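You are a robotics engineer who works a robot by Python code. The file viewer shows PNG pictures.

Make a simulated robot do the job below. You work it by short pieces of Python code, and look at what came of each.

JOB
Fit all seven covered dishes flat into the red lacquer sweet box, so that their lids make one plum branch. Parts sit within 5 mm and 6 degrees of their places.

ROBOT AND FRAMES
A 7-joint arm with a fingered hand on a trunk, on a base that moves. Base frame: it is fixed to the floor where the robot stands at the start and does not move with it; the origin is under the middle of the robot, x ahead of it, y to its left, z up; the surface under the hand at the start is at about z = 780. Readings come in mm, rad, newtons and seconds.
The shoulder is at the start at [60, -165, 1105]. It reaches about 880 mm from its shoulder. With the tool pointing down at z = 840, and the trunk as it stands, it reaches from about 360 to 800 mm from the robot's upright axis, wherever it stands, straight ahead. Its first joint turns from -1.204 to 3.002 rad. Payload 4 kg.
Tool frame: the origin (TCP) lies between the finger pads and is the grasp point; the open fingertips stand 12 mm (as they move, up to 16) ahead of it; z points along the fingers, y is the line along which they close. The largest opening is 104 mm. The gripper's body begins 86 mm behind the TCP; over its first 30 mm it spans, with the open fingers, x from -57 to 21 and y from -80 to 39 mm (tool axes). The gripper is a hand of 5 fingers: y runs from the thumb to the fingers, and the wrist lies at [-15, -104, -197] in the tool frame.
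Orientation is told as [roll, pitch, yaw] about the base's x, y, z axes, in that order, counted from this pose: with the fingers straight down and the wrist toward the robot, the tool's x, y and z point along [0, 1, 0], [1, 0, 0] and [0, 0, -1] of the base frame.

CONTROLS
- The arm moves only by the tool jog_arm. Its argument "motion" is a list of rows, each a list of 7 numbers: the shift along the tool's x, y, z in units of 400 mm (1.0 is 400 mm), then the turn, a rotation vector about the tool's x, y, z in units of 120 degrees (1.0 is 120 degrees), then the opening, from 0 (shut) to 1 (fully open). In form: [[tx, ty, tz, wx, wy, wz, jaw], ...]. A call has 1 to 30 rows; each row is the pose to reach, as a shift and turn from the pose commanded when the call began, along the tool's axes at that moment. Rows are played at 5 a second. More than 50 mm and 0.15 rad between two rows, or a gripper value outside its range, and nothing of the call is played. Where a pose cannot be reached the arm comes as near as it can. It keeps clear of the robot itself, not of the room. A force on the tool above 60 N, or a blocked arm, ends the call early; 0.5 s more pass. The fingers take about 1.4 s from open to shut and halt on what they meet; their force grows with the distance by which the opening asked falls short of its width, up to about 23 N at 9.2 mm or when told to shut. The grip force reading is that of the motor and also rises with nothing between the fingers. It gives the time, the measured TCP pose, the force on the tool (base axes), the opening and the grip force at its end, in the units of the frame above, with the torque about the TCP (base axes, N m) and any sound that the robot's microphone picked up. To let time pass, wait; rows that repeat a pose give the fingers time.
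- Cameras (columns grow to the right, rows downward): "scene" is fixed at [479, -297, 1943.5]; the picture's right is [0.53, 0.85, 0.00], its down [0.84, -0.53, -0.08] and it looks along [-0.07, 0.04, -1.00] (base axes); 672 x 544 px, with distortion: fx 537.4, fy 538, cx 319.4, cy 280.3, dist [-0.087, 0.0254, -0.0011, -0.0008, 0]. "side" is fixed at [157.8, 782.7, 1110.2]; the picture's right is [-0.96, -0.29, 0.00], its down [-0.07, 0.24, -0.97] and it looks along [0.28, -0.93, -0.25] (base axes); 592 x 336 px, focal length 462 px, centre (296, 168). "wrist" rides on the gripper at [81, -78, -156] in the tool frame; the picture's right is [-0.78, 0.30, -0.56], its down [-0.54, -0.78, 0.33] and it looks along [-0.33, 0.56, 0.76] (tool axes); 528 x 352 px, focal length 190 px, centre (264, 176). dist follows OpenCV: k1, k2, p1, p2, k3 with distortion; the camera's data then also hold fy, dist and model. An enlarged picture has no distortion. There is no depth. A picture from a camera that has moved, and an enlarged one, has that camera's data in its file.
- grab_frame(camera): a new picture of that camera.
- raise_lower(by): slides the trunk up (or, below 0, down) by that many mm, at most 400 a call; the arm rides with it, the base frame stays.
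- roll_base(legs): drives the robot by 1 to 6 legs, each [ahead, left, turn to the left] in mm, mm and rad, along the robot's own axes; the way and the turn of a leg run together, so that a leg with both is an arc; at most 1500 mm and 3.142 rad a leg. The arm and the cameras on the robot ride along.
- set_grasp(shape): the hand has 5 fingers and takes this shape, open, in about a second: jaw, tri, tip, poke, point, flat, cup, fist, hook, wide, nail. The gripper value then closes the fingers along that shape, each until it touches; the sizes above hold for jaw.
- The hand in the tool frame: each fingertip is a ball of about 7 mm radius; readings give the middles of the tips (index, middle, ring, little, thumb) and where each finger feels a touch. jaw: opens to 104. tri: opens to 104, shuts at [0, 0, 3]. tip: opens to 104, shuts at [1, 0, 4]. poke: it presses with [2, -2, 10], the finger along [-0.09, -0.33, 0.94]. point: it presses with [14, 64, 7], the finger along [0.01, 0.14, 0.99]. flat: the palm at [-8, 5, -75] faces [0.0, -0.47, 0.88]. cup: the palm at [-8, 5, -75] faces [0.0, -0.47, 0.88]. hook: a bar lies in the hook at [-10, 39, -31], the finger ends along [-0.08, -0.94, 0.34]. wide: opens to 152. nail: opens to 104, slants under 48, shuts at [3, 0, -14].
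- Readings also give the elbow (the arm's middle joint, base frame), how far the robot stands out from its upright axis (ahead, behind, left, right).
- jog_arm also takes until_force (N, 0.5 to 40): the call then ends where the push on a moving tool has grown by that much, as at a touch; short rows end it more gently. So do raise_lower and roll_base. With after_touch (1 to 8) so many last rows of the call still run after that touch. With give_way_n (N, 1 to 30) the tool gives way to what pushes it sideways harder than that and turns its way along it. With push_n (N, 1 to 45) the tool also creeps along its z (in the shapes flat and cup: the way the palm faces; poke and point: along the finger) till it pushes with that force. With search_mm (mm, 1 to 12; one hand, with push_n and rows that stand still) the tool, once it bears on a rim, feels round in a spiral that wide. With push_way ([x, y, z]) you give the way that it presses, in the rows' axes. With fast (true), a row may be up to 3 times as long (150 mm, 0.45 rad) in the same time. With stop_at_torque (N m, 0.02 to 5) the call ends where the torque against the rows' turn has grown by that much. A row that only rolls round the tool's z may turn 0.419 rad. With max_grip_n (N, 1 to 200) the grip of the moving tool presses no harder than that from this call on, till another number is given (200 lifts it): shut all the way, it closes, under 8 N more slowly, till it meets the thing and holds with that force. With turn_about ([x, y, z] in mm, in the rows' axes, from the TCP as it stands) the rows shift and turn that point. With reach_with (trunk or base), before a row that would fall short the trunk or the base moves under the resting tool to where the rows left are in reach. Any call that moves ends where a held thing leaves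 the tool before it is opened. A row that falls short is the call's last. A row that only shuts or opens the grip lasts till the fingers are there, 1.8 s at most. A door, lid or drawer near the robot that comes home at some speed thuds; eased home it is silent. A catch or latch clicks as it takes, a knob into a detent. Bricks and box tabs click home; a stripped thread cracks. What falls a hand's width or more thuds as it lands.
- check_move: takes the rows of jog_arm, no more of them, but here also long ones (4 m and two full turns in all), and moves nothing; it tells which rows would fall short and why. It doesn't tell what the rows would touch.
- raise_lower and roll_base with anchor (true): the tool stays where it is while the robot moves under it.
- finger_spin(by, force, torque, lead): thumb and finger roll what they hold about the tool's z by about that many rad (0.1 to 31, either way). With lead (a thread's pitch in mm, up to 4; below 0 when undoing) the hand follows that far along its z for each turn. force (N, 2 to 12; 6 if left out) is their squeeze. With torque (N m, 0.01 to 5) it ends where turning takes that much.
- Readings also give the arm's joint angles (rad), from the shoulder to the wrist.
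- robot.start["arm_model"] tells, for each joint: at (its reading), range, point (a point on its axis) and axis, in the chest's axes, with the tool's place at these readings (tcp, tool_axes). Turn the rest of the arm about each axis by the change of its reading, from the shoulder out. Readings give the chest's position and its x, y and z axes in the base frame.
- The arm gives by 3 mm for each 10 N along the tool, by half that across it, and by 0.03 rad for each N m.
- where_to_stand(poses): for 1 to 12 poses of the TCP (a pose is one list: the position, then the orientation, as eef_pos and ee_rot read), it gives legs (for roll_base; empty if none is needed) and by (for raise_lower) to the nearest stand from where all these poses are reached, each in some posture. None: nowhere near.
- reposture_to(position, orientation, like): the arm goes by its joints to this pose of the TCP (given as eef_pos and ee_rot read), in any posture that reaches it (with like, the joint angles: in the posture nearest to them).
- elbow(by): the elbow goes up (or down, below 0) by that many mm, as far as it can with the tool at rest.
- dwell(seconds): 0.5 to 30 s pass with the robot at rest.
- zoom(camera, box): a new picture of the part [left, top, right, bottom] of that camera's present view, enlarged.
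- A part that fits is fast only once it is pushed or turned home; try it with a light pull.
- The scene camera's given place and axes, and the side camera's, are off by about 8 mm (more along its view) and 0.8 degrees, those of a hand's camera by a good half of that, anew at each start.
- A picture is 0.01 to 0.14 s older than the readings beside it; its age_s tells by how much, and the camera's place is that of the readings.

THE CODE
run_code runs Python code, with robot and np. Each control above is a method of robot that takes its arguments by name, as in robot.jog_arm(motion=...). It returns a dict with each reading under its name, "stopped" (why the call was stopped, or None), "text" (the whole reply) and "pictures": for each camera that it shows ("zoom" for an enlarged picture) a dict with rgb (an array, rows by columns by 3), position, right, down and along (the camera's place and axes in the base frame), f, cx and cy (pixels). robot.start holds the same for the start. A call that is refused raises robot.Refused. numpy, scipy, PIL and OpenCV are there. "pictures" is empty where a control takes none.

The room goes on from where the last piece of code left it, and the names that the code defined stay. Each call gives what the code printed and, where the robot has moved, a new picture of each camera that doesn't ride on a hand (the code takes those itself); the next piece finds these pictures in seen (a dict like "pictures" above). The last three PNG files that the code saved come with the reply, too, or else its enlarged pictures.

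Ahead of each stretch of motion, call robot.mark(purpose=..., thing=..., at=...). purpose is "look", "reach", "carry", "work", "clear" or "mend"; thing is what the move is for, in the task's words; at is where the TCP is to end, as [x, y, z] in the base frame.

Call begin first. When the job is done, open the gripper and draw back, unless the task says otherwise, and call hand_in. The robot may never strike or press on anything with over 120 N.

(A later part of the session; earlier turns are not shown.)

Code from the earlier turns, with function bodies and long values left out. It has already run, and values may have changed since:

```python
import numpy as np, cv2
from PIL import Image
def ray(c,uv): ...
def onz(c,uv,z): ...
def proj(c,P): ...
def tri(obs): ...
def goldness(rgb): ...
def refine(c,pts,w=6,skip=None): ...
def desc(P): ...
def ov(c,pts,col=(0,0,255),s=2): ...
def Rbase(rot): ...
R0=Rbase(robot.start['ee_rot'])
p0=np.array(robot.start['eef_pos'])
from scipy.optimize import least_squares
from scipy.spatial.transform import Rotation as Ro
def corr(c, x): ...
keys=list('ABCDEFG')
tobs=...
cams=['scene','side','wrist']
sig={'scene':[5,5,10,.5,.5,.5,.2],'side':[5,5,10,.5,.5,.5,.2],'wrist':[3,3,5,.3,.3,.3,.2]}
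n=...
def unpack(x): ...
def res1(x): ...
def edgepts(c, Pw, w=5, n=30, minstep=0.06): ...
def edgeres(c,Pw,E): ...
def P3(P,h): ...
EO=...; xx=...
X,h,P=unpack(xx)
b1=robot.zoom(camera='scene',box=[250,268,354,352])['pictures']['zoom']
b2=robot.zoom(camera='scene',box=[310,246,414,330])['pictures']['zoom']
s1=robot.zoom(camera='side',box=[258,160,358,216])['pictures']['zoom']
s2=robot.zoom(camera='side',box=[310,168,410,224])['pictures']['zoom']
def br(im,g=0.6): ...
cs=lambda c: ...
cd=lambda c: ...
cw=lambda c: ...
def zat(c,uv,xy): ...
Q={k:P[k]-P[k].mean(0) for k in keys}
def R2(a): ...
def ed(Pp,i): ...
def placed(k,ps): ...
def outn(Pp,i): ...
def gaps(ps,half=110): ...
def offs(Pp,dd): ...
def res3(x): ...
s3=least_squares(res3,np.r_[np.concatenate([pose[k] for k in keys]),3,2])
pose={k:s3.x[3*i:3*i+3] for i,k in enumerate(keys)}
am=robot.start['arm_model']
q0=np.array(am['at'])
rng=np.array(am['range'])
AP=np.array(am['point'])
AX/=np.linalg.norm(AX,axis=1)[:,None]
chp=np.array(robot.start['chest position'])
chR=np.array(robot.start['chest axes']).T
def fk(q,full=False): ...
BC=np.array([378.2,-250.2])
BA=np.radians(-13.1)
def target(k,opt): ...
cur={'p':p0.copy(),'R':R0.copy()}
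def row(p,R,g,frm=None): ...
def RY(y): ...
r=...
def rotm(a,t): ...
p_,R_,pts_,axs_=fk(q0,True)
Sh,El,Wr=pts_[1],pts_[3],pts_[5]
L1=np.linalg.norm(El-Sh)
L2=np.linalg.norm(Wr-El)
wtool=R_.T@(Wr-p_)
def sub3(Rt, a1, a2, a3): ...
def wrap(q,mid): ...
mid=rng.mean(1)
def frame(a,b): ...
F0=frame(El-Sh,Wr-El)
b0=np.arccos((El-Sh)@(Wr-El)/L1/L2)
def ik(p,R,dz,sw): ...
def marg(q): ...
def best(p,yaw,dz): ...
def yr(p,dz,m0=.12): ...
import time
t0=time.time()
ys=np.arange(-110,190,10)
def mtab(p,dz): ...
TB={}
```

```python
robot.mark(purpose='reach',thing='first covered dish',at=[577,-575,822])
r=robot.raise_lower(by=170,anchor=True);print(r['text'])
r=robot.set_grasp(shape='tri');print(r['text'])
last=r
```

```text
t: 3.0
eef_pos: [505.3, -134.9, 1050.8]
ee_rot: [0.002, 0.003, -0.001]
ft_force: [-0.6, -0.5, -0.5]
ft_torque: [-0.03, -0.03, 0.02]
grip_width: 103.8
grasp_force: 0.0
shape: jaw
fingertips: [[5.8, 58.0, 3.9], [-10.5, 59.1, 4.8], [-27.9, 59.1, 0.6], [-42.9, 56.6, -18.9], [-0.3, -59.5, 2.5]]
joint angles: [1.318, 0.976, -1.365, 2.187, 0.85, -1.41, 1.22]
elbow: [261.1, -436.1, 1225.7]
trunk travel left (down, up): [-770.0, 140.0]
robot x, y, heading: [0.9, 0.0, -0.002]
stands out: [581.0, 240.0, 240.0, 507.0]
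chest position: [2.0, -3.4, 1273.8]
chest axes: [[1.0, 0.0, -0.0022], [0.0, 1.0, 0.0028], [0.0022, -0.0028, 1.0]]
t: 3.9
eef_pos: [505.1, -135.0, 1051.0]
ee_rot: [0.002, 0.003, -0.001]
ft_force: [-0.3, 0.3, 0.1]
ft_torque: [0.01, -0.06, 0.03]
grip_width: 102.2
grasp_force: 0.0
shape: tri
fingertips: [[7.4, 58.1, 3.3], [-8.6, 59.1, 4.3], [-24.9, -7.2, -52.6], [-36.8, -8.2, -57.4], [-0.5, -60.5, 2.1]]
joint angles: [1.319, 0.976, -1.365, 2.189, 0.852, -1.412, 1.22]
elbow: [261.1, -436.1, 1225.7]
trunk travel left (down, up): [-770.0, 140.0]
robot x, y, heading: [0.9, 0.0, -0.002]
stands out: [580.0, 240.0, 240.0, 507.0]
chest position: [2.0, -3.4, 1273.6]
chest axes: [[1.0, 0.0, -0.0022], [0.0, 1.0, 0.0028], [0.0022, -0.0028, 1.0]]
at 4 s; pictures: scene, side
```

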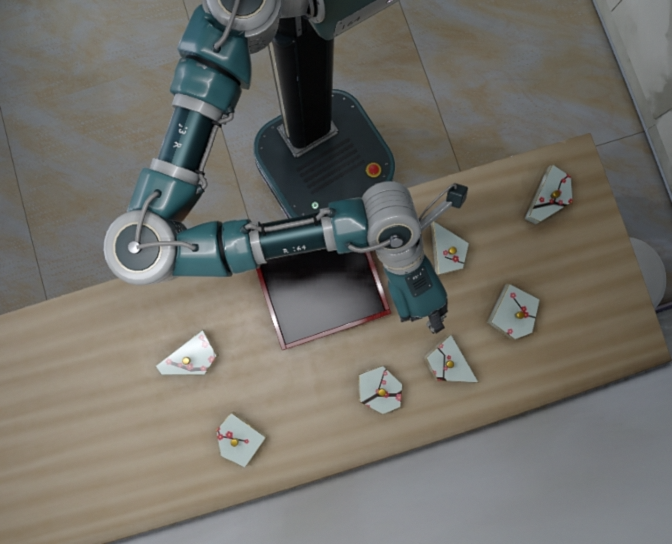

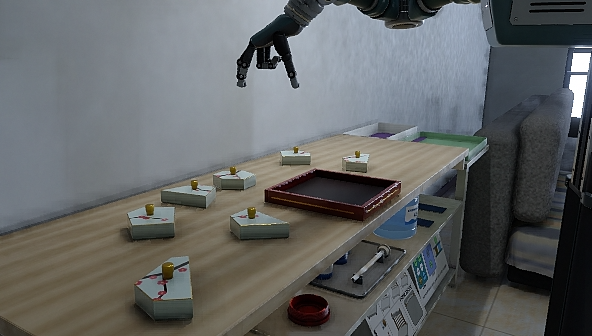

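```python
cur={'p':p0.copy(),'R':RY(0)}
def chk(k,o,yp,rot=None,pre=[]):
    xy,a=target(k,o);a=np.degrees(a) if rot is None else rot;s=P[k].mean(0)
    L=pre+[(np.r_[s,895],yp),(np.r_[s,822],yp),(np.r_[s,900],yp),(np.r_[(s+xy)/2,900],yp+a/2),(np.r_[xy,900],yp+a),(np.r_[xy,832],yp+a),(np.r_[xy,890],yp+a)]
    r=robot.check_move(motion=[row(p,RY(y),.4) for p,y in L])
    return r['text'].split('\nfingertips')[0][:230]
cand={3:{'A':[-10,10],'B':[-10,-25],'C':[45,60,70],'D':[0,20,40],'E':[-10,10],'F':[20,40,55],'G':[70,85,95]},
2:{'A':[40,70],'B':[-5,5],'C':[-20],'D':[30],'E':[50],'F':[55,68],'G':[20,35]},
1:{'A':[60,90],'B':[-20,-40],'C':[30],'D':[40,60],'E':[120,150],'F':[55,68],'G':[50,60]}}
for o in cand:
    for k in keys:
        for y in cand[o][k]: print(o,k,y,round(y+np.degrees(target(k,o)[1])),chk(k,o,y))
```

```text
3 A -10 61 every row is in reach
3 A 10 81 every row is in reach
3 B -10 -47 every row is in reach
3 B -25 -62 every row is in reach
3 C 45 -91 every row is in reach
3 C 60 -76 every row is in reach
3 C 70 -66 every row is in reach
3 D 0 79 every row is in reach
3 D 20 99 every row is in reach
3 D 40 119 every row is in reach
3 E -10 95 every row is in reach
3 E 10 115 every row is in reach
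3 F 20 66 every row is in reach
3 F 40 86 every row is in reach
3 F 55 101 every row is in reach
3 G 70 -65 every row is in reach
3 G 85 -50 every row is in reach
3 G 95 -40 every row is in reach
2 A 40 21 every row is in reach
2 A 70 51 every row is in reach
2 B -5 -132 every row is in reach
2 B 5 -122 every row is in reach
2 C -20 114 every row is in reach
2 D 30 19 every row is in reach
2 E 50 65 every row is in reach
2 F 55 11 every row is in reach
2 F 68 24 every row is in reach
2 G 20 155 every row is in reach
2 G 35 170 every row is in reach
1 A 60 -49 every row is in reach
1 A 90 -19 every row is in reach
1 B -20 123 every row is in reach
1 B -40 103 every row is in reach
1 C 30 74 every row is in reach
1 D 40 -61 every row is in reach
1 D 60 -41 every row is in reach
1 E 120 45 every row is in reach
1 E 150 75 every row is in reach
1 F 55 -79 every row is in reach
1 F 68 -66 every row is in reach
1 G 50 95 every row is in reach
1 G 60 105 every row is in reach
at 4 s; pictures: scene, side
```

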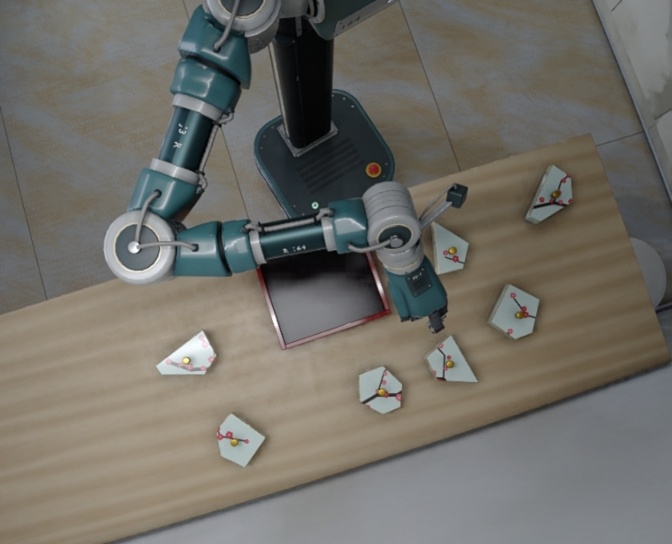

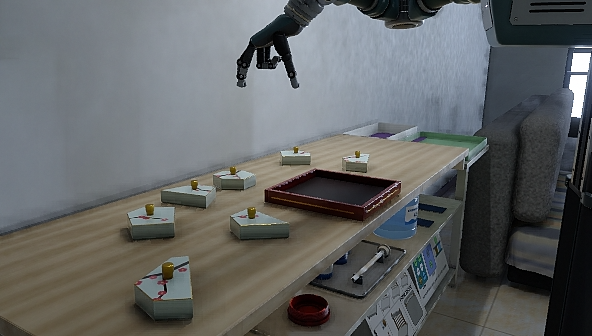

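```python
OPT=3
from scipy.spatial.transform import Slerp
from scipy.interpolate import PchipInterpolator
state={'p':np.array([505.1,-135,1051.]),'yaw':0.,'g':1.0,'R':RY(0)}
def meas(r): return np.array(r['eef_pos'],float),Rbase(r['ee_rot'])
def brief(r):
    print({k:r[k] for k in r if k not in('text','pictures','trunk travel left (down, up)','robot x, y, heading','stands out','chest position','chest axes','shape')})
def plan(wps,vmax=42,wmax=7.5,nmin=3):
    # wps: list of (x,y,z,yaw,g); smooth curve through them, eased at both ends
    A=np.array([list(state['p'])+[state['yaw'],state['g']]]+[list(w) for w in wps],float)
    def dist(D): return np.maximum(np.maximum(np.linalg.norm(D[:,:3],axis=1)/vmax,np.abs(D[:,3])/wmax),1e-6)
    s=np.r_[0,np.cumsum(dist(np.diff(A,axis=0)))]
    f=PchipInterpolator(s,A);ss=np.linspace(0,s[-1],600);B=f(ss)
    L=np.r_[0,np.cumsum(dist(np.diff(B,axis=0)))]
    n=max(nmin,int(np.ceil(L[-1]))+3)
    w=np.minimum(np.minimum((np.arange(n)+1)/3,(n-np.arange(n))/4),1.)
    while w.sum()<L[-1]:
        n+=1;w=np.minimum(np.minimum((np.arange(n)+1)/3,(n-np.arange(n))/4),1.)
    u=np.cumsum(w)/w.sum()*L[-1]
    return f(np.interp(u,L,ss))
def play(T,**kw):
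    global last
    rows=[row(t[:3],RY(t[3]),float(np.clip(t[4],0,1)),state) for t in T]
    r=robot.jog_arm(motion=rows,**kw)
    t=T[-1];state.update(p=np.array(t[:3],float),yaw=float(t[3]),g=float(t[4]),R=RY(t[3]))
    last=r;brief(r);return r
def go(wps,**kw):
    T=plan(wps,**{k:kw.pop(k) for k in('vmax','wmax','nmin') if k in kw});assert len(T)<=30,len(T)
    return play(T,**kw)
def wzoom(Pw,m=14):
    c=robot.grab_frame(camera='wrist')['pictures']['wrist']
    uv=proj(cw(c),Pw);a=uv.min(0)-m;b=uv.max(0)+m
    box=[int(max(0,a[0])),int(max(0,a[1])),int(min(528,b[0])),int(min(352,b[1]))]
    return c,robot.zoom(camera='wrist',box=box)['pictures']['zoom']
def draw(c,polys,s=2,pts=None):
    im=cv2.resize(c['rgb'],None,fx=s,fy=s,interpolation=cv2.INTER_CUBIC)
    for Pw in polys:
        uv=(proj(c,Pw)+.5)*s-.5
        cv2.polylines(im,[np.round(uv*16).astype(np.int32)],True,(0,255,0),1,cv2.LINE_AA,4)
    if pts is not None:
        for p in (proj(c,pts)+.5)*s-.5: cv2.circle(im,(int(p[0]),int(p[1])),3,(0,255,255),1)
    return im
sB=P['B'].mean(0)
robot.mark(purpose='reach',thing='covered dish with the twig tip (first corner)',at=[*sB,824])
r=go([(sB[0]-8,sB[1]+50,905,-9,.5),(sB[0],sB[1],856,-10,.42)])
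c,z=wzoom(P3(P['B'],h))
Image.fromarray(draw(cw(z),[P3(P['B'],h)])).save('a.png');Image.fromarray(c['rgb']).save('b.png')
```

```text
{'stopped': None, 't': 8.1, 'eef_pos': [574.6, -572.3, 856.8], 'ee_rot': [0.0, -0.003, -0.173], 'ft_force': [0.6, -0.5, -1.6], 'ft_torque': [-0.02, -0.02, -0.04], 'grip_width': 43.7, 'grasp_force': 0.0, 'fingertips': [[7.6, 28.8, 3.7], [-9.1, 28.7, 4.1], [-25.6, -6.9, -55.7], [-35.6, -9.2, -62.3], [0.5, -30.8, 3.5]], 'joint angles': [0.977, 1.154, -1.384, 0.916, 1.717, -0.496, -0.175], 'elbow': [192.4, -469.0, 1188.8], "joints allow a turn about the tool's z of": [0.0, 0.0]}
at 8 s; pictures: scene, side, a.png, b.png
```

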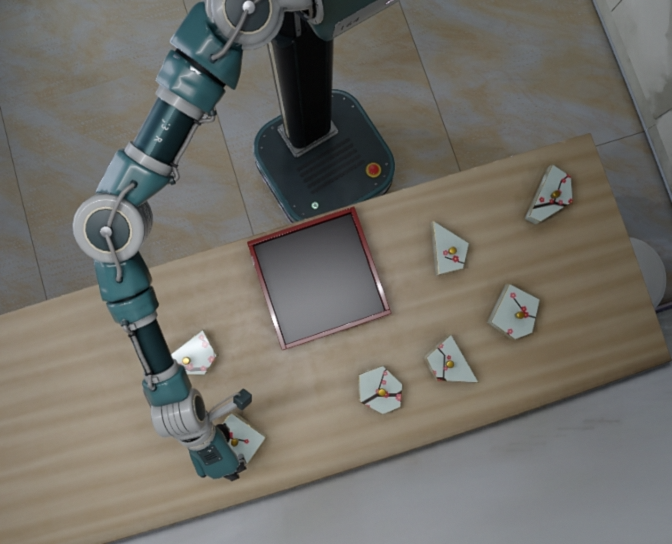

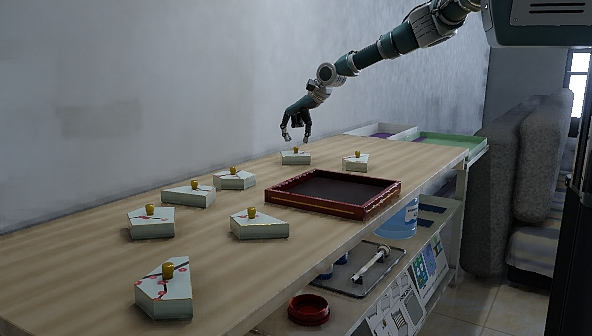

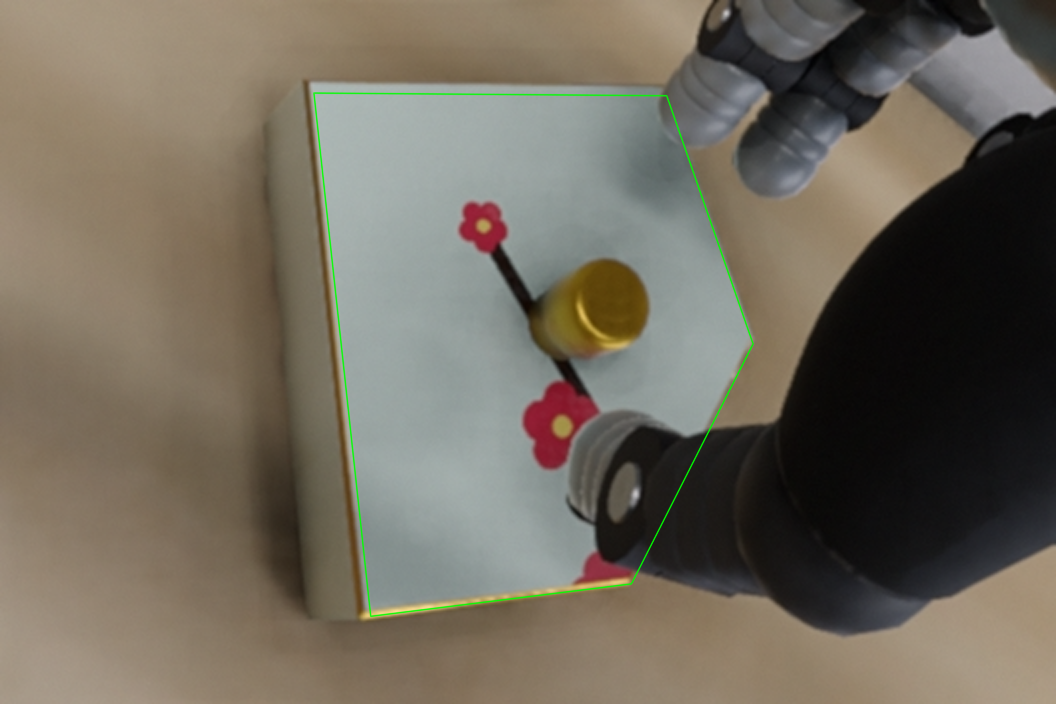

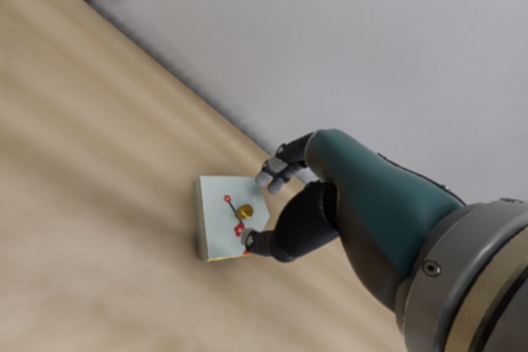

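```python
print(last['text'])
def fkw(r):
    p,R=fk(np.array(r['joint angles']));cR=np.array(r['chest axes']).T
    return cR@chR.T@(p-chp)+np.array(r['chest position']),cR@chR.T@R
print(fkw(last)[0],Ro.from_matrix(fkw(last)[1]@RY(0).T).as_euler('xyz').round(4).tolist())
zB=z;rB=last
def fitpiece(c,k,x,free=(0,1,2,3),w=(8,4,2.5),prior=None):
    # x: cx,cy,z,yaw(rad),tiltx,tilty of the lid
    x=np.array(x,float);free=list(free);xi=x.copy()
    for ww in w:
        E=edgepts(c,lid(k,x),w=ww)
        def f(v):
            y=x.copy();y[free]=v
            r=[e/.5/np.sqrt(len(e)/2) for e in edgeres(c,lid(k,y),E)]
            if prior is not None: r.append((y-xi)/prior)
            return np.concatenate(r)
        x[free]=least_squares(f,x[free],loss='soft_l1').x
    return x,[(i,len(Qq),round(float(e.mean()),1),round(float(e.std()),1)) for (i,Qq),e in zip(E,edgeres(c,lid(k,x),E))],E
def lid(k,x):
    Rm=Ro.from_rotvec([x[4],x[5],0]).as_matrix()@Ro.from_rotvec([0,0,x[3]]).as_matrix()
    return P3(Q[k],0)@Rm.T+x[:3]
xB,info,EB=fitpiece(cw(zB),'B',[*sB,h,0,0,0]);print(xB-[*sB,h,0,0,0],info)
pm,Rm=meas(last);tipsB=pm+np.array(last['fingertips'])@Rm.T
wf=robot.zoom(camera='wrist',box=[225,140,315,200])['pictures']['zoom']
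Image.fromarray(draw(cw(wf),[],pts=tipsB[:2])).save('a.png')
sf=robot.zoom(camera='side',box=[250,112,350,168])['pictures']['zoom']
Image.fromarray(draw(cd(sf),[P3(P['B'],h)],pts=tipsB[[0,1,4]])).save('b.png')
BZ=[robot.zoom(camera='scene',box=[u-52,v-42,u+52,v+42])['pictures']['zoom'] for u,v in[(290,265),(335,240),(305,315),(355,295)]]
Image.fromarray(br(np.vstack([np.hstack([BZ[0]['rgb'],BZ[1]['rgb']]),np.hstack([BZ[2]['rgb'],BZ[3]['rgb']])]),.7)).save('c.png')
```

```text
t: 8.1
eef_pos: [574.6, -572.3, 856.8]
ee_rot: [0.0, -0.003, -0.173]
ft_force: [0.6, -0.5, -1.6]
ft_torque: [-0.02, -0.02, -0.04]
grip_width: 43.7
grasp_force: 0.0
shape: tri
fingertips: [[7.6, 28.8, 3.7], [-9.1, 28.7, 4.1], [-25.6, -6.9, -55.7], [-35.6, -9.2, -62.3], [0.5, -30.8, 3.5]]
joint angles: [0.977, 1.154, -1.384, 0.916, 1.717, -0.496, -0.175]
elbow: [192.4, -469.0, 1188.8]
joints allow a turn about the tool's z of: [0.0, 0.0]
trunk travel left (down, up): [-770.0, 140.0]
robot x, y, heading: [0.9, 0.0, -0.002]
stands out: [638.0, 240.0, 240.0, 638.0]
chest position: [3.9, -6.0, 1272.2]
chest axes: [[1.0, 0.0, -0.002], [0.0, 1.0, 0.0044], [0.002, -0.0044, 1.0]]
[ 574.65 -571.55  858.72] [-0.004, -0.006, -0.1746]
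[-0.22  2.25  3.26  0.01  0.    0.  ] [(0, 30, -0.7, 0.7), (1, 30, 0.5, 0.5), (2, 21, -0.2, 0.2), (3, 9, -0.7, 0.2), (4, 22, 0.7, 0.5)]
at 8 s; pictures: a.png, b.png, c.png
```

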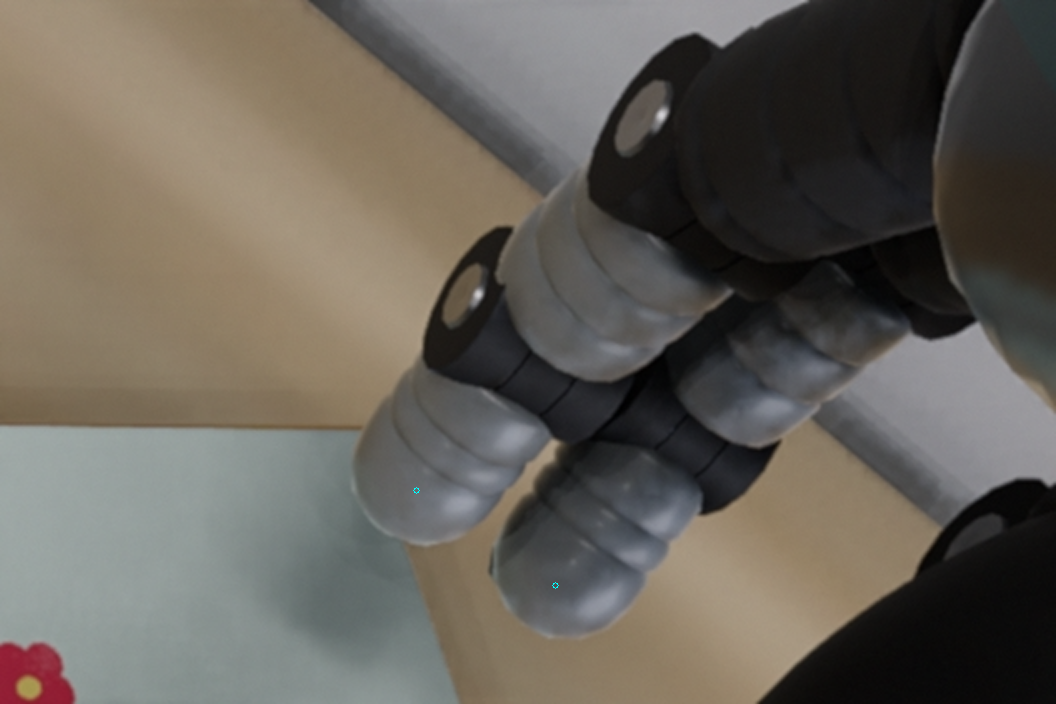

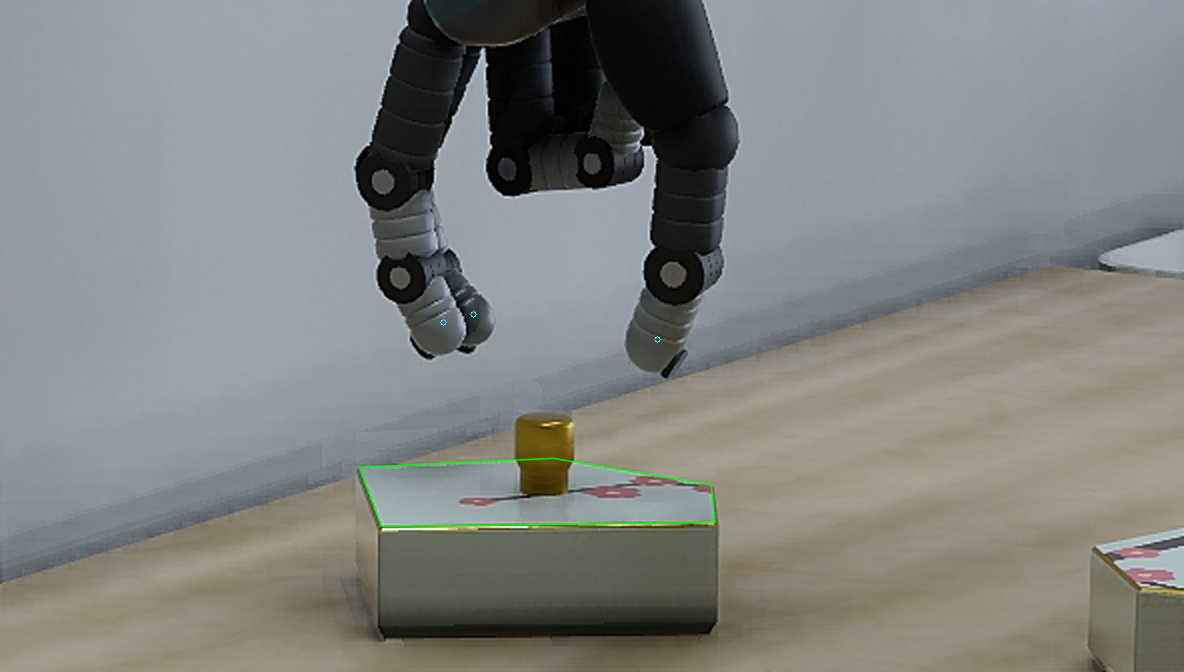

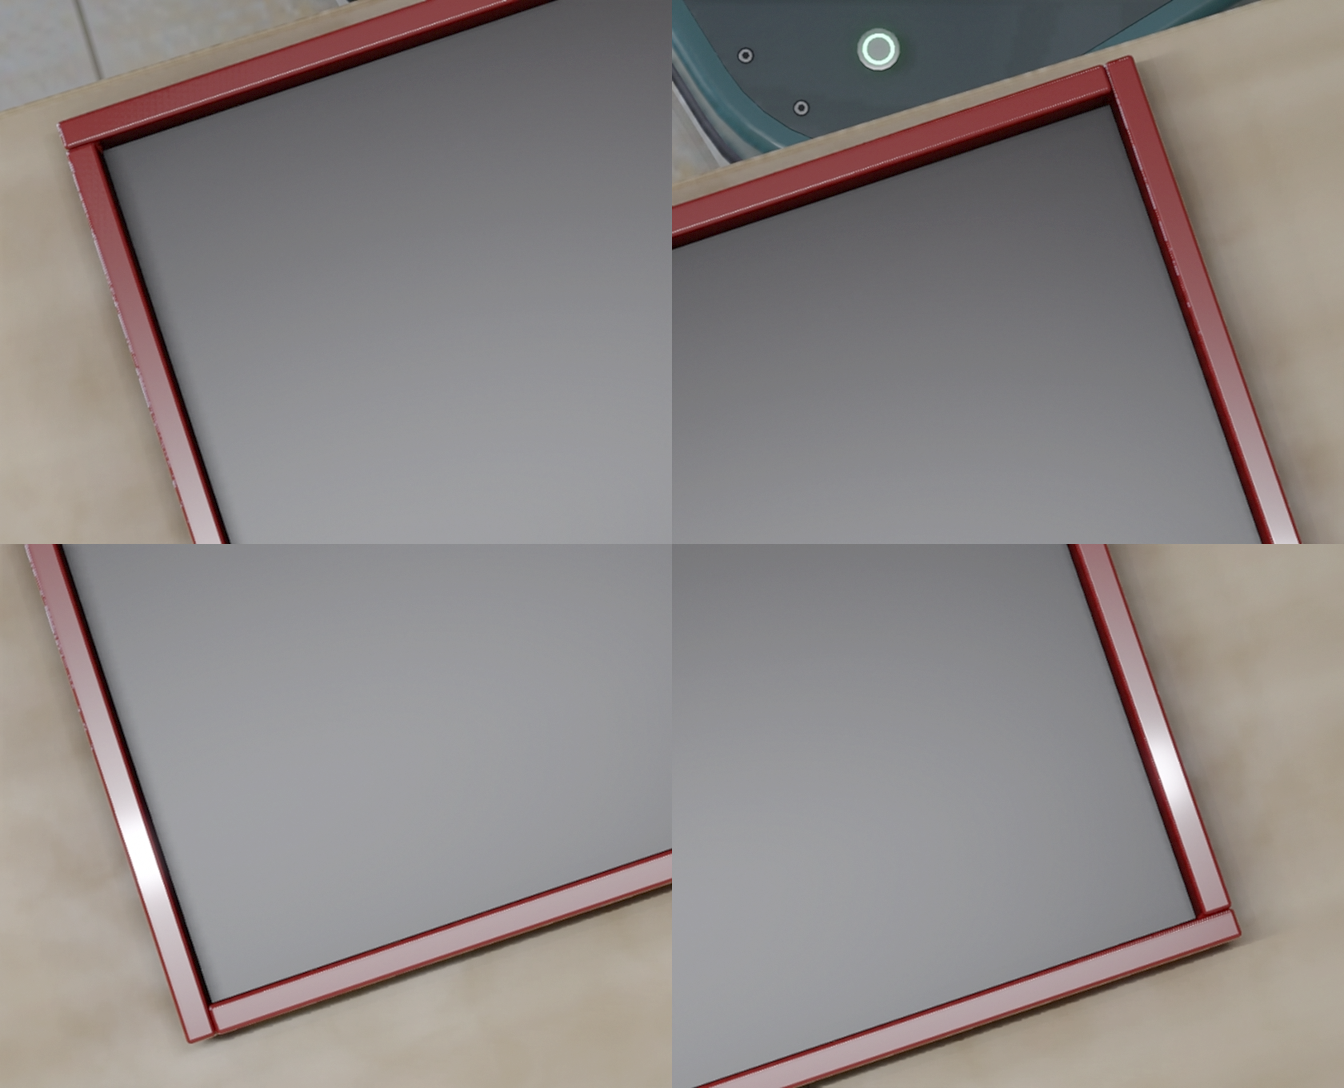

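```python
def sub(c,du,dv): return c
# per-stop errors of the pose reading
def jig(c,p,e):
    Rr=Ro.from_rotvec(e[3:]).as_matrix();d=dict(c)
    d['position']=p+e[:3]+Rr@(c['position']-p)
    for a in('right','down','along'): d[a]=Rr@c[a]
    return d
def jigp(q,p,e): return p+e[:3]+Ro.from_rotvec(e[3:]).as_matrix()@(q-p)
pB=np.array(rB['eef_pos']);stops=[p0,pB]
T2=[(cn,c,p,uv,0) for cn,c,p,uv in tobs]
T2+=[('wrist',wf,tipsB[0],(426/2,472/2),1),('wrist',wf,tipsB[1],(567/2,564/2),1),('wrist',zB,tipsB[4],(612/2,473/2),1),
('side',sf,tipsB[0],(437/2,331/2),1),('side',sf,tipsB[1],(468/2,322/2),1),('side',sf,tipsB[4],(655/2,344/2),1)]
EO2=[(cn,c,k,E,0) for cn,c,k,E in EO]+[('wrist',zB,'B',EB,1)]
def res4(x):
    X,h,P=unpack(x);e=x[n:].reshape(-1,6);r=[]
    def cam(cn,c,s):
        c=corr(c,X[cn]);return jig(c,stops[s],e[s]) if cn=='wrist' else c
    for cn,c,k,E,s in EO2:
        for v in edgeres(cam(cn,c,s),P3(P[k],h),E): r+=list(v/0.5/np.sqrt(len(v)/2))
    for cn,c,p,uv,s in T2:
        sc_=(2 if cn=='scene' else .8)*c['f']/np.linalg.norm(p-c['position'])
        r+=list((proj(cam(cn,c,s),jigp(p,stops[s],e[s]))[0]-uv)/sc_)
    for cn in cams: r+=list(X[cn]/sig[cn])
    r+=list((e/[.7,.7,.7,.003,.003,.003]).ravel())
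    return np.array(r)
s4=least_squares(res4,np.r_[xx,np.zeros(12)],loss='soft_l1',x_scale='jac')
X,h,P=unpack(s4.x);np.set_printoptions(precision=3);print(X,h,s4.x[n:].reshape(-1,6))
print(s4.fun[-33-2*len(T2):-33].reshape(-1,2).T.round(1))
Q={k:P[k]-P[k].mean(0) for k in keys}
for k in keys: print(k,P[k].mean(0),desc(P[k])[0])
s3=least_squares(res3,s3.x);pose={k:s3.x[3*i:3*i+3] for i,k in enumerate(keys)};print(s3.x[21:],np.abs(s3.fun).max())
print('inner far-right',tri([(cs(b1),(231,491)),(cd(s1),(686/2,117/2))]))
print('outer far-right',tri([(cs(b1),(209,531)),(cd(s1),(668/2,103/2))]))
print('outer far-left',tri([(cs(b2),(1195-672,436)),(cd(s1),(77/2,354/2))]))
print('outer near-left',tri([(cs(BZ[1]),(1132-672,55)),(cd(s2),(634/2,476/2))]))
print('outer near-right',tri([(cs(BZ[0]),(58,123)),(cd(s2),(1083/2,162/2))]))
pf=tri([(cs(b1),(231,491)),(cd(s1),(686/2,117/2))])[0];zf=zat(cd(s1),(686/2,203/2),pf[:2]);print('floor',zf)
fl=np.array([onz(cs(BZ[0]),(104,151),zf)[0],onz(cs(BZ[1]),(1110-672,104),zf)[0],onz(cs(BZ[3]),(1195-672,916-544),zf)[0],onz(cs(BZ[2]),(211,1004-544),zf)[0]])
print(fl,desc(fl[:,:2]))
ou=np.array([onz(cs(BZ[0]),(58,123),h+1)[0],onz(cs(BZ[1]),(1132-672,55),h+1)[0],onz(cs(BZ[3]),(1242-672,935-544),h+1)[0],onz(cs(BZ[2]),(189,1043-544),h+1)[0]])
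print(ou,desc(ou[:,:2]),ou.mean(0),fl.mean(0))
```

```text
{'scene': array([-2.105,  1.425,  8.981,  0.535, -0.458, -0.356,  0.023]), 'side': array([-0.63 , -0.824,  6.664,  0.456,  0.004, -0.753, -0.027]), 'wrist': array([ 1.889,  4.839,  2.896, -0.055,  0.45 ,  0.17 , -0.027])} 811.0105138509222 [[-0.207  0.073  0.938  0.005 -0.003 -0.   ]
 [ 0.184 -0.002 -0.829 -0.003  0.002 -0.003]]
[[-0.8 -1.6 -0.9  0.5  0.2 -0.3  0.6  0.7  1.9 -0.2 -0.6 -0.9 -0.5  1.1  0.8  0.1]
 [ 0.2  0.3 -0.8 -0.9  0.2 -1.4  0.2 -0.5 -1.3 -0.1  1.   1.6  0.7 -0.   0.2  1.2]]
A [ 382.566 -572.338] [123.892  60.778  45.723  90.059  22.171]
B [ 576.599 -572.743] [86.508 74.277 54.221 53.068 47.085]
C [ 647.947 -263.355] [52.621 55.194 45.96  39.034 52.378 55.458]
D [ 674.221 -114.151] [113.105  84.223  51.905  70.407]
E [479.55   18.112] [ 87.005  54.954  53.468 113.214]
F [667.536  65.257] [71.17  71.468 39.124 61.293 89.932]
G [495.292 275.643] [ 46.438  55.777  86.255  25.654 127.634]
[3.327 1.427] 0.17772645815253352
inner far-right (array([ 460.733, -380.41 ,  812.865]), [np.float64(0.13853804890261406), np.float64(0.13853804890252008)])
outer far-right (array([ 468.115, -393.057,  812.559]), [np.float64(0.06418290529685404), np.float64(0.06418290529704813)])
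outer far-left (array([ 522.556, -160.32 ,  812.367]), [np.float64(0.12666396157186666), np.float64(0.12666396157179224)])
outer near-left (array([ 289.095, -105.047,  812.782]), [np.float64(0.4115995818117054), np.float64(0.41159958181177825)])
outer near-right (array([ 234.017, -338.604,  812.376]), [np.float64(0.5230422422785901), np.float64(0.5230422422785249)])
floor 792.8447829570889
[[ 246.469 -331.041  792.845]
 [ 296.413 -116.649  792.845]
 [ 510.285 -167.197  792.845]
 [ 460.818 -382.138  792.845]] (array([220.133, 219.765, 220.56 , 220.355]), array([90.295, 89.816, 90.337, 89.552]))
[[ 234.468 -338.549  812.011]
 [ 289.375 -104.846  812.011]
 [ 522.934 -159.775  812.011]
 [ 468.034 -393.263  812.011]] (array([240.067, 239.932, 239.856, 239.889]), array([89.963, 89.987, 90.003, 90.048])) [ 378.703 -249.108  812.011] [ 378.496 -249.256  792.845]
at 8 s; pictures: none, as the robot has not moved
```

```python
BC=(ou.mean(0)[:2]+fl.mean(0)[:2])/2
e_=np.roll(ou[:,:2],-1,0)-ou[:,:2];aa=np.arctan2(e_[:,1],e_[:,0]);BA=np.mean((aa+np.pi/4)%(np.pi/2)-np.pi/4);print(BC,np.degrees(BA))
ZR=h+1.5;ZF=zf
def look_pick(k,z=None):
    if z is None: c,z=wzoom(P3(P[k],h))
    s=P[k].mean(0)
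    x,info,E=fitpiece(cw(z),k,[*s,h,0,0,0],free=(0,1,2,3,4,5),w=(10,5,2.5),prior=np.array([5,5,3,.03,.004,.004]))
    print('lid offset',x-[*s,h,0,0,0],info)
    Image.fromarray(draw(cw(z),[lid(k,x)])).save('a.png')
    return x
def grasp_point(x):
    pm,Rm=meas(last)
    want=x[:3]+[0,0,16.5]-state['R']@np.array([-.3,.7,0])
    return state['p']+want-pm
xk=look_pick('B',zB);gp=grasp_point(xk);print(gp)
r=go([(*gp[:2],gp[2]+14,-10,.38),(*gp,-10,.3)],vmax=14)
c,z=wzoom(P3(P['B'],h));Image.fromarray(draw(cw(z),[lid('B',xk)])).save('a.png')
sf=robot.zoom(camera='side',box=[250,112,350,168])['pictures']['zoom'];Image.fromarray(ov(sf,[])).save('b.png')
```

```text
[ 378.6   -249.182] -13.217826213824718
lid offset [-0.101  0.247  1.037  0.005  0.005 -0.001] [(0, 30, -0.2, 0.3), (1, 30, 0.1, 0.2), (2, 21, 0.0, 0.1), (3, 9, -0.3, 0.1), (4, 17, 0.2, 0.4)]
[ 578.733 -574.305  827.748]
{'stopped': None, 't': 9.8, 'eef_pos': [576.9, -573.0, 828.7], 'ee_rot': [0.0, -0.001, -0.173], 'ft_force': [0.0, -0.2, -0.1], 'ft_torque': [-0.01, 0.03, 0.03], 'grip_width': 31.0, 'grasp_force': 0.1, 'fingertips': [[7.6, 22.2, 3.8], [-9.2, 21.4, 4.3], [-25.6, -6.9, -55.7], [-36.1, -8.1, -62.2], [0.1, -20.5, 1.8]], 'joint angles': [0.918, 1.086, -1.342, 0.813, 1.787, -0.471, -0.278], 'elbow': [202.2, -459.2, 1167.2], "joints allow a turn about the tool's z of": [0.0, 0.0]}
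at 10 s; pictures: scene, side, a.png, b.png
```

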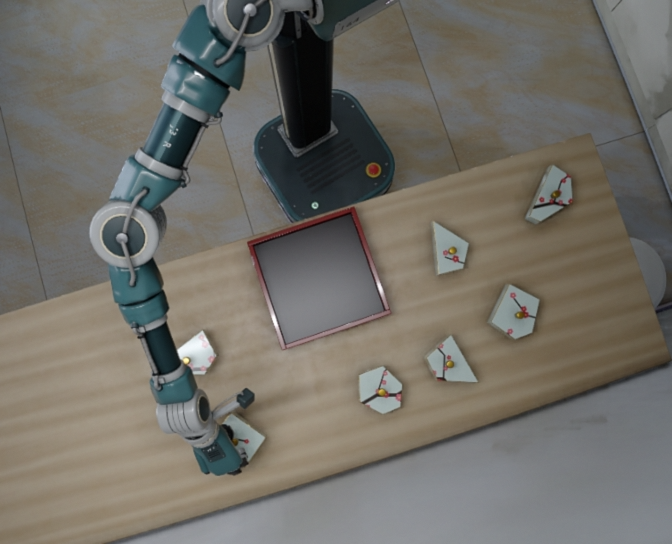

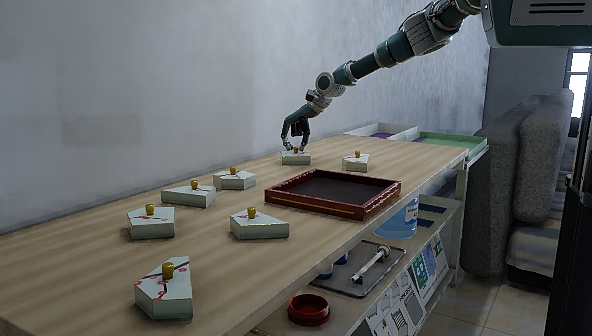

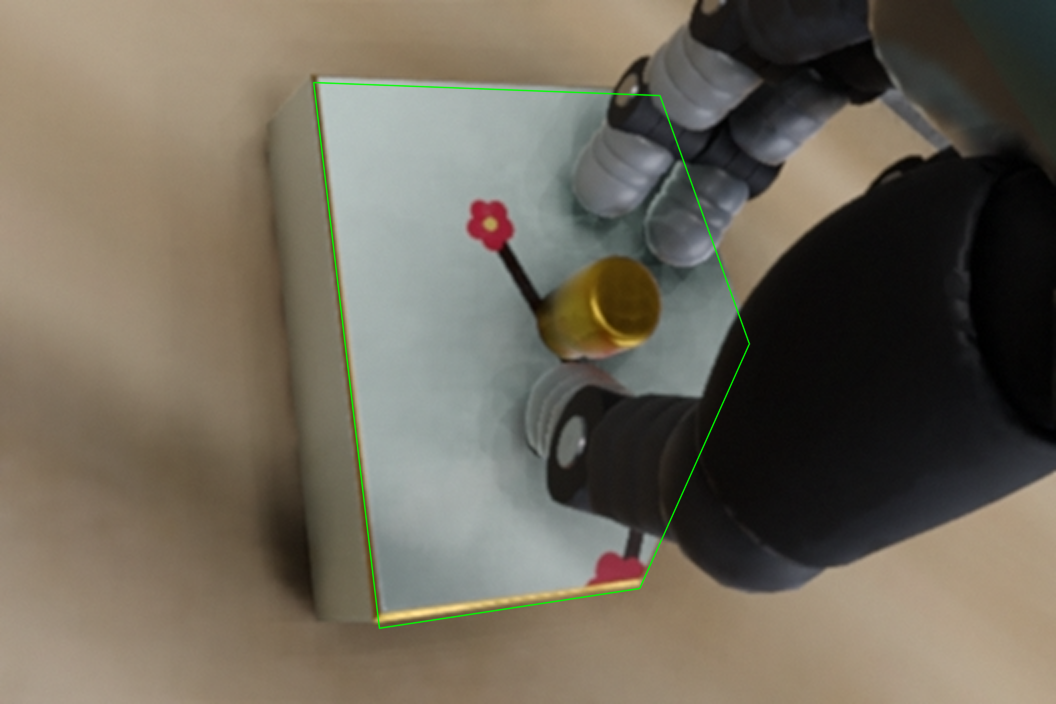

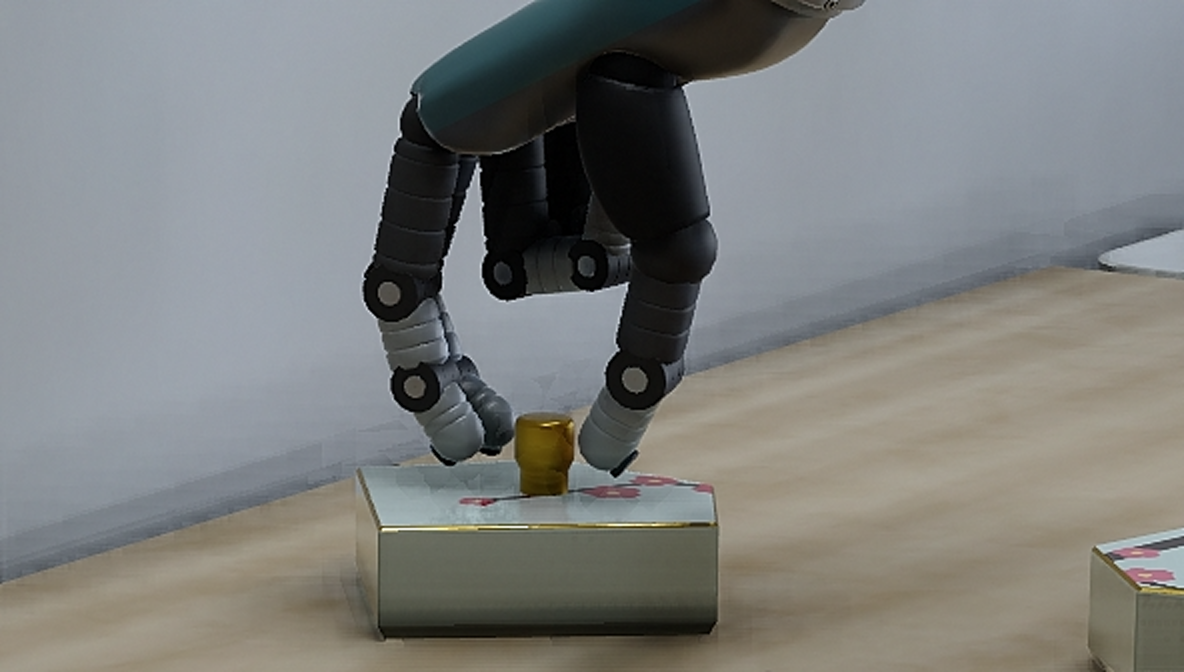

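```python
r=play([(*state['p'],state['yaw'],0.0)],max_grip_n=14);print(r['text'])
c,z=wzoom(P3(P['B'],h))
x,info,E=fitpiece(cw(z),'B',xk,free=(0,1,2,3,4,5),w=(10,5,2.5),prior=np.array([5,5,3,.05,.03,.03]));print(x-xk,info)
Image.fromarray(draw(cw(z),[lid('B',x)])).save('a.png')
sf=robot.zoom(camera='side',box=[250,112,350,168])['pictures']['zoom'];Image.fromarray(ov(sf,[])).save('b.png')
```

```text
{'stopped': None, 't': 11.5, 'eef_pos': [576.6, -573.2, 828.5], 'ee_rot': [0.0, -0.001, -0.173], 'ft_force': [0.1, 1.4, -0.2], 'mean force': [0.1, 0.05, 0.14], 'ft_torque': [-0.03, 0.0, 0.03], 'grip_width': 7.3, 'grasp_force': 9.9, 'fingertips': [[8.4, 9.0, 4.0], [-9.2, 7.5, 4.9], [-24.7, -7.0, -60.4], [-36.3, -7.5, -65.7], [0.0, -14.4, 3.3]], 'touch': [[4.3, 6.0, 4.0], [-6.4, 5.2, 4.2], None, None, [0.0, -7.8, 2.9]], 'joint angles': [0.918, 1.087, -1.342, 0.813, 1.787, -0.471, -0.278], 'elbow': [202.2, -459.2, 1167.2], "joints allow a turn about the tool's z of": [0.0, 0.0]}
t: 11.5
eef_pos: [576.6, -573.2, 828.5]
ee_rot: [0.0, -0.001, -0.173]
ft_force: [0.1, 1.4, -0.2]
mean force: [0.1, 0.05, 0.14]
ft_torque: [-0.03, 0.0, 0.03]
grip_width: 7.3
grasp_force: 9.9
shape: tri
fingertips: [[8.4, 9.0, 4.0], [-9.2, 7.5, 4.9], [-24.7, -7.0, -60.4], [-36.3, -7.5, -65.7], [0.0, -14.4, 3.3]]
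touch: [[4.3, 6.0, 4.0], [-6.4, 5.2, 4.2], -, -, [0.0, -7.8, 2.9]]
joint angles: [0.918, 1.087, -1.342, 0.813, 1.787, -0.471, -0.278]
elbow: [202.2, -459.2, 1167.2]
joints allow a turn about the tool's z of: [0.0, 0.0]
trunk travel left (down, up): [-770.0, 140.0]
robot x, y, heading: [0.9, 0.0, -0.002]
stands out: [625.0, 240.0, 240.0, 638.0]
chest position: [4.2, -6.0, 1272.1]
chest axes: [[1.0, 0.0, -0.0023], [0.0, 1.0, 0.0044], [0.0023, -0.0044, 1.0]]
[ 0.379 -0.364  0.094 -0.02   0.01  -0.004] [(0, 30, -0.0, 0.2), (1, 29, -0.0, 0.2), (4, 7, -0.0, 0.3)]
at 11 s; pictures: scene, side, a.png, b.png
```

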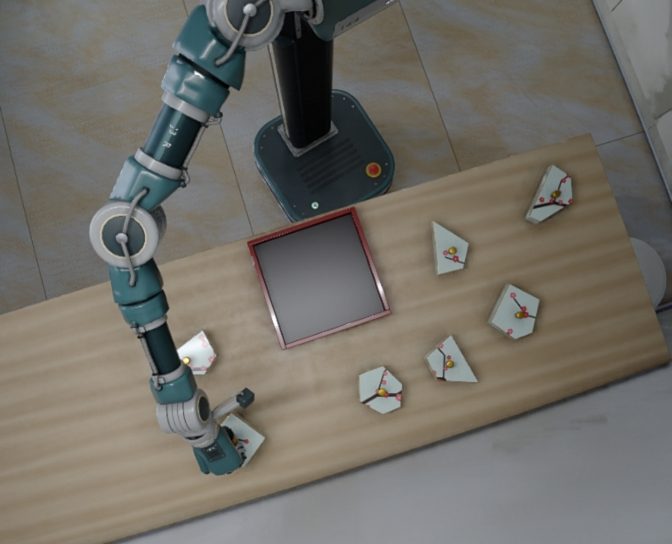

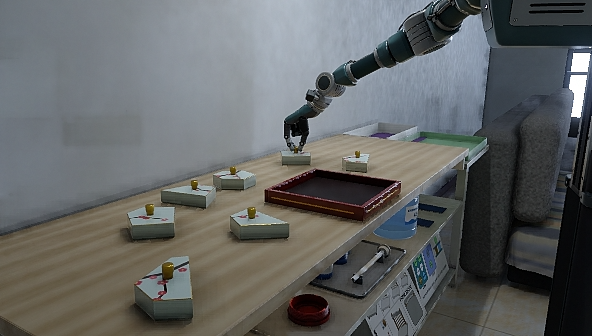

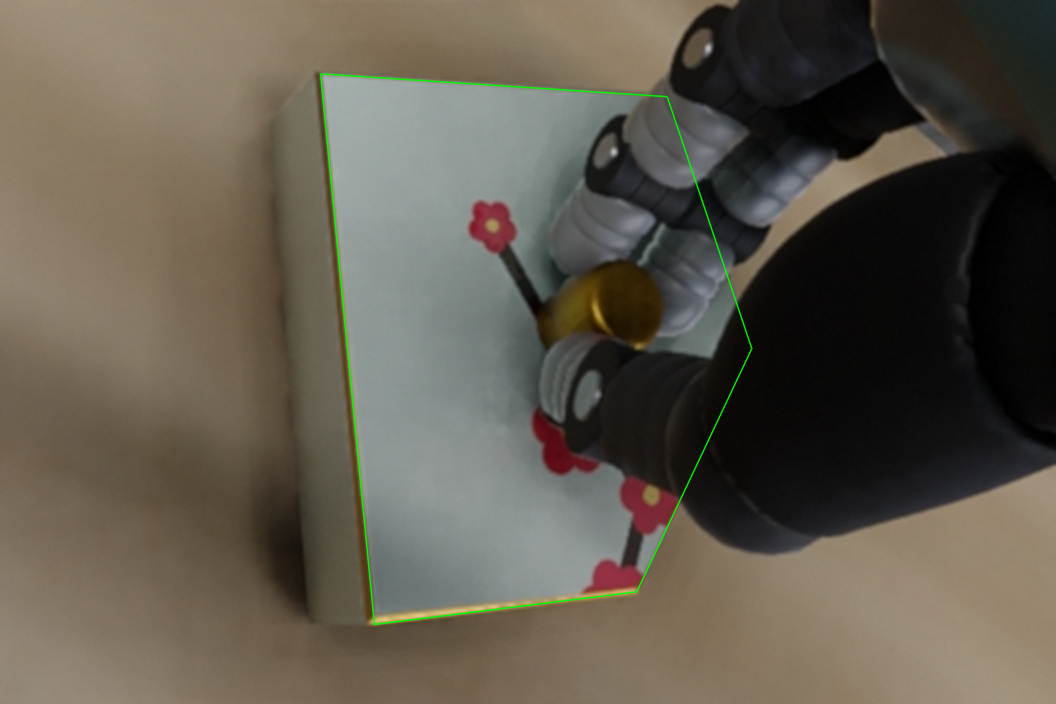

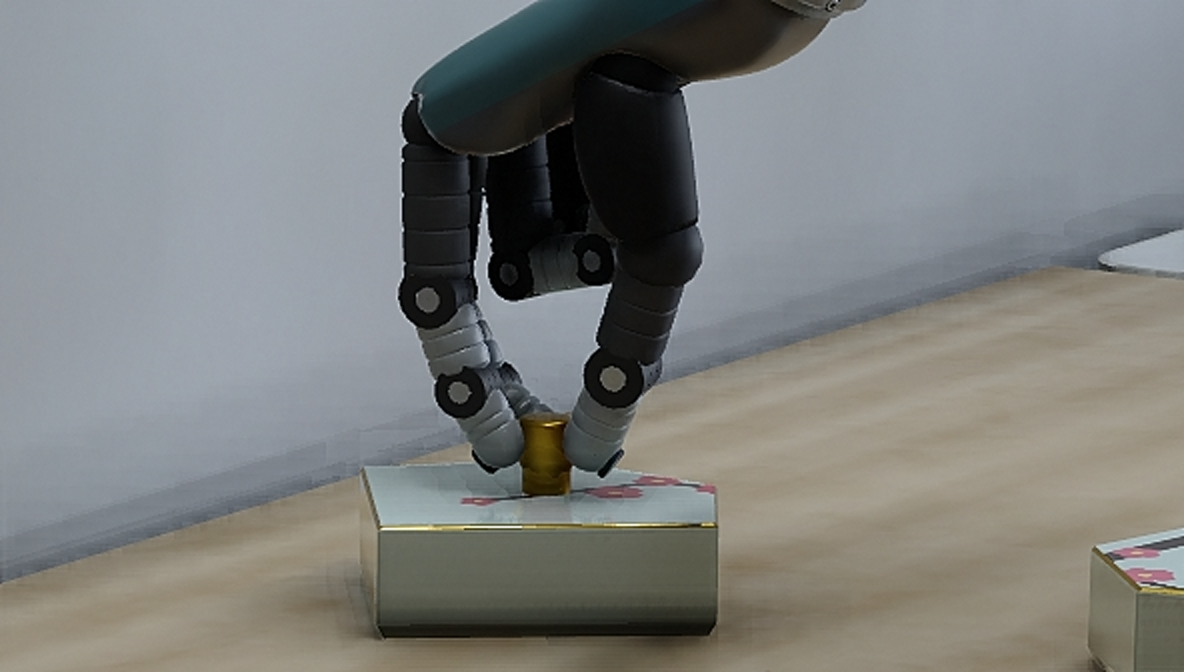

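```python
def held_from(x):
    pm,Rm=meas(last);Rd=Ro.from_rotvec([x[4],x[5],0]).as_matrix()@Ro.from_rotvec([0,0,x[3]]).as_matrix()
    return Rm.T@(x[:3]-pm),Rm.T@Rd
def held_now(hd):
    pm,Rm=meas(last);Rd=Rm@hd[1];yaw=np.arctan2(Rd[1,0]-Rd[0,1],Rd[0,0]+Rd[1,1])
    t=Ro.from_matrix(Rd@Ro.from_rotvec([0,0,-yaw]).as_matrix()).as_rotvec()
    return np.r_[pm+Rm@hd[0],yaw,t[:2]]
hd=held_from(x)
def boxpoly(half,z): return P3(np.array([[1,1],[-1,1],[-1,-1],[1,-1]])*half@R2(BA).T+BC,z)
xy,a=target('B',OPT);yaw=state['yaw']+np.degrees(a-x[3]);print(xy,yaw)
robot.mark(purpose='carry',thing='covered dish with the twig tip, into the far left corner of the sweet box',at=[*xy,838])
s=state['p'].copy()
r=go([(s[0],s[1],s[2]+22,state['yaw'],0),(s[0]-15,s[1]+45,888,state['yaw']-4,0),(xy[0]+8,xy[1]-35,888,yaw+3,0),(*xy,866,yaw,0)],vmax=32,wmax=6)
def box_for(c,Pw,m,Wd,H):
    uv=proj(c,Pw);a=uv.min(0)-m;b=uv.max(0)+m
    return [int(max(0,a[0])),int(max(0,a[1])),int(min(Wd,b[0])),int(min(H,b[1]))]
SC=robot.start['pictures']['scene'];SD=robot.start['pictures']['side']
def views(k,xh):
    L=lid(k,xh);Lb=np.vstack([L,L-[0,0,45]])
    c,z=wzoom(Lb,m=22)
    zs=robot.zoom(camera='scene',box=box_for(cs(SC),L,16,672,544))['pictures']['zoom']
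    zd=robot.zoom(camera='side',box=box_for(cd(SD),Lb,12,592,336))['pictures']['zoom']
    return c,z,zs,zd
xh=held_now(hd);c,z,zs,zd=views('B',xh)
bp=[boxpoly(110,ZR),boxpoly(120,ZR),boxpoly(110,ZF)]
Image.fromarray(draw(cw(z),[lid('B',xh)]+bp)).save('a.png')
Image.fromarray(draw(cs(zs),[lid('B',xh)]+bp)).save('b.png')
Image.fromarray(draw(cd(zd),[lid('B',xh)]+bp)).save('c.png')
```

```text
[ 454.727 -197.525] -46.040655647980714
{'stopped': 'stopped in row 6: the held thing left the tool; the commanded pose is now the measured one', 't': 13.0, 'eef_pos': [564.8, -532.8, 886.9], 'ee_rot': [-0.002, -0.001, -0.242], 'ft_force': [0.2, -0.2, 0.1], 'ft_torque': [0.01, -0.03, 0.0], 'grip_width': 0.0, 'grasp_force': 7.6, 'fingertips': [[9.5, 4.2, 4.7], [-8.4, 3.6, 4.1], [-25.3, -7.2, -55.0], [-35.7, -8.0, -61.9], [0.5, -6.6, 3.4]], 'joint angles': [1.061, 1.267, -1.478, 1.229, 1.314, -0.522, 0.368], 'elbow': [165.5, -483.5, 1216.2], "joints allow a turn about the tool's z of": [2.094, 0.0], 'stopped in row 6': 'the held thing left the tool; the commanded pose is now the measured one'}
at 13 s; pictures: scene, side, a.png, b.png, c.png
```

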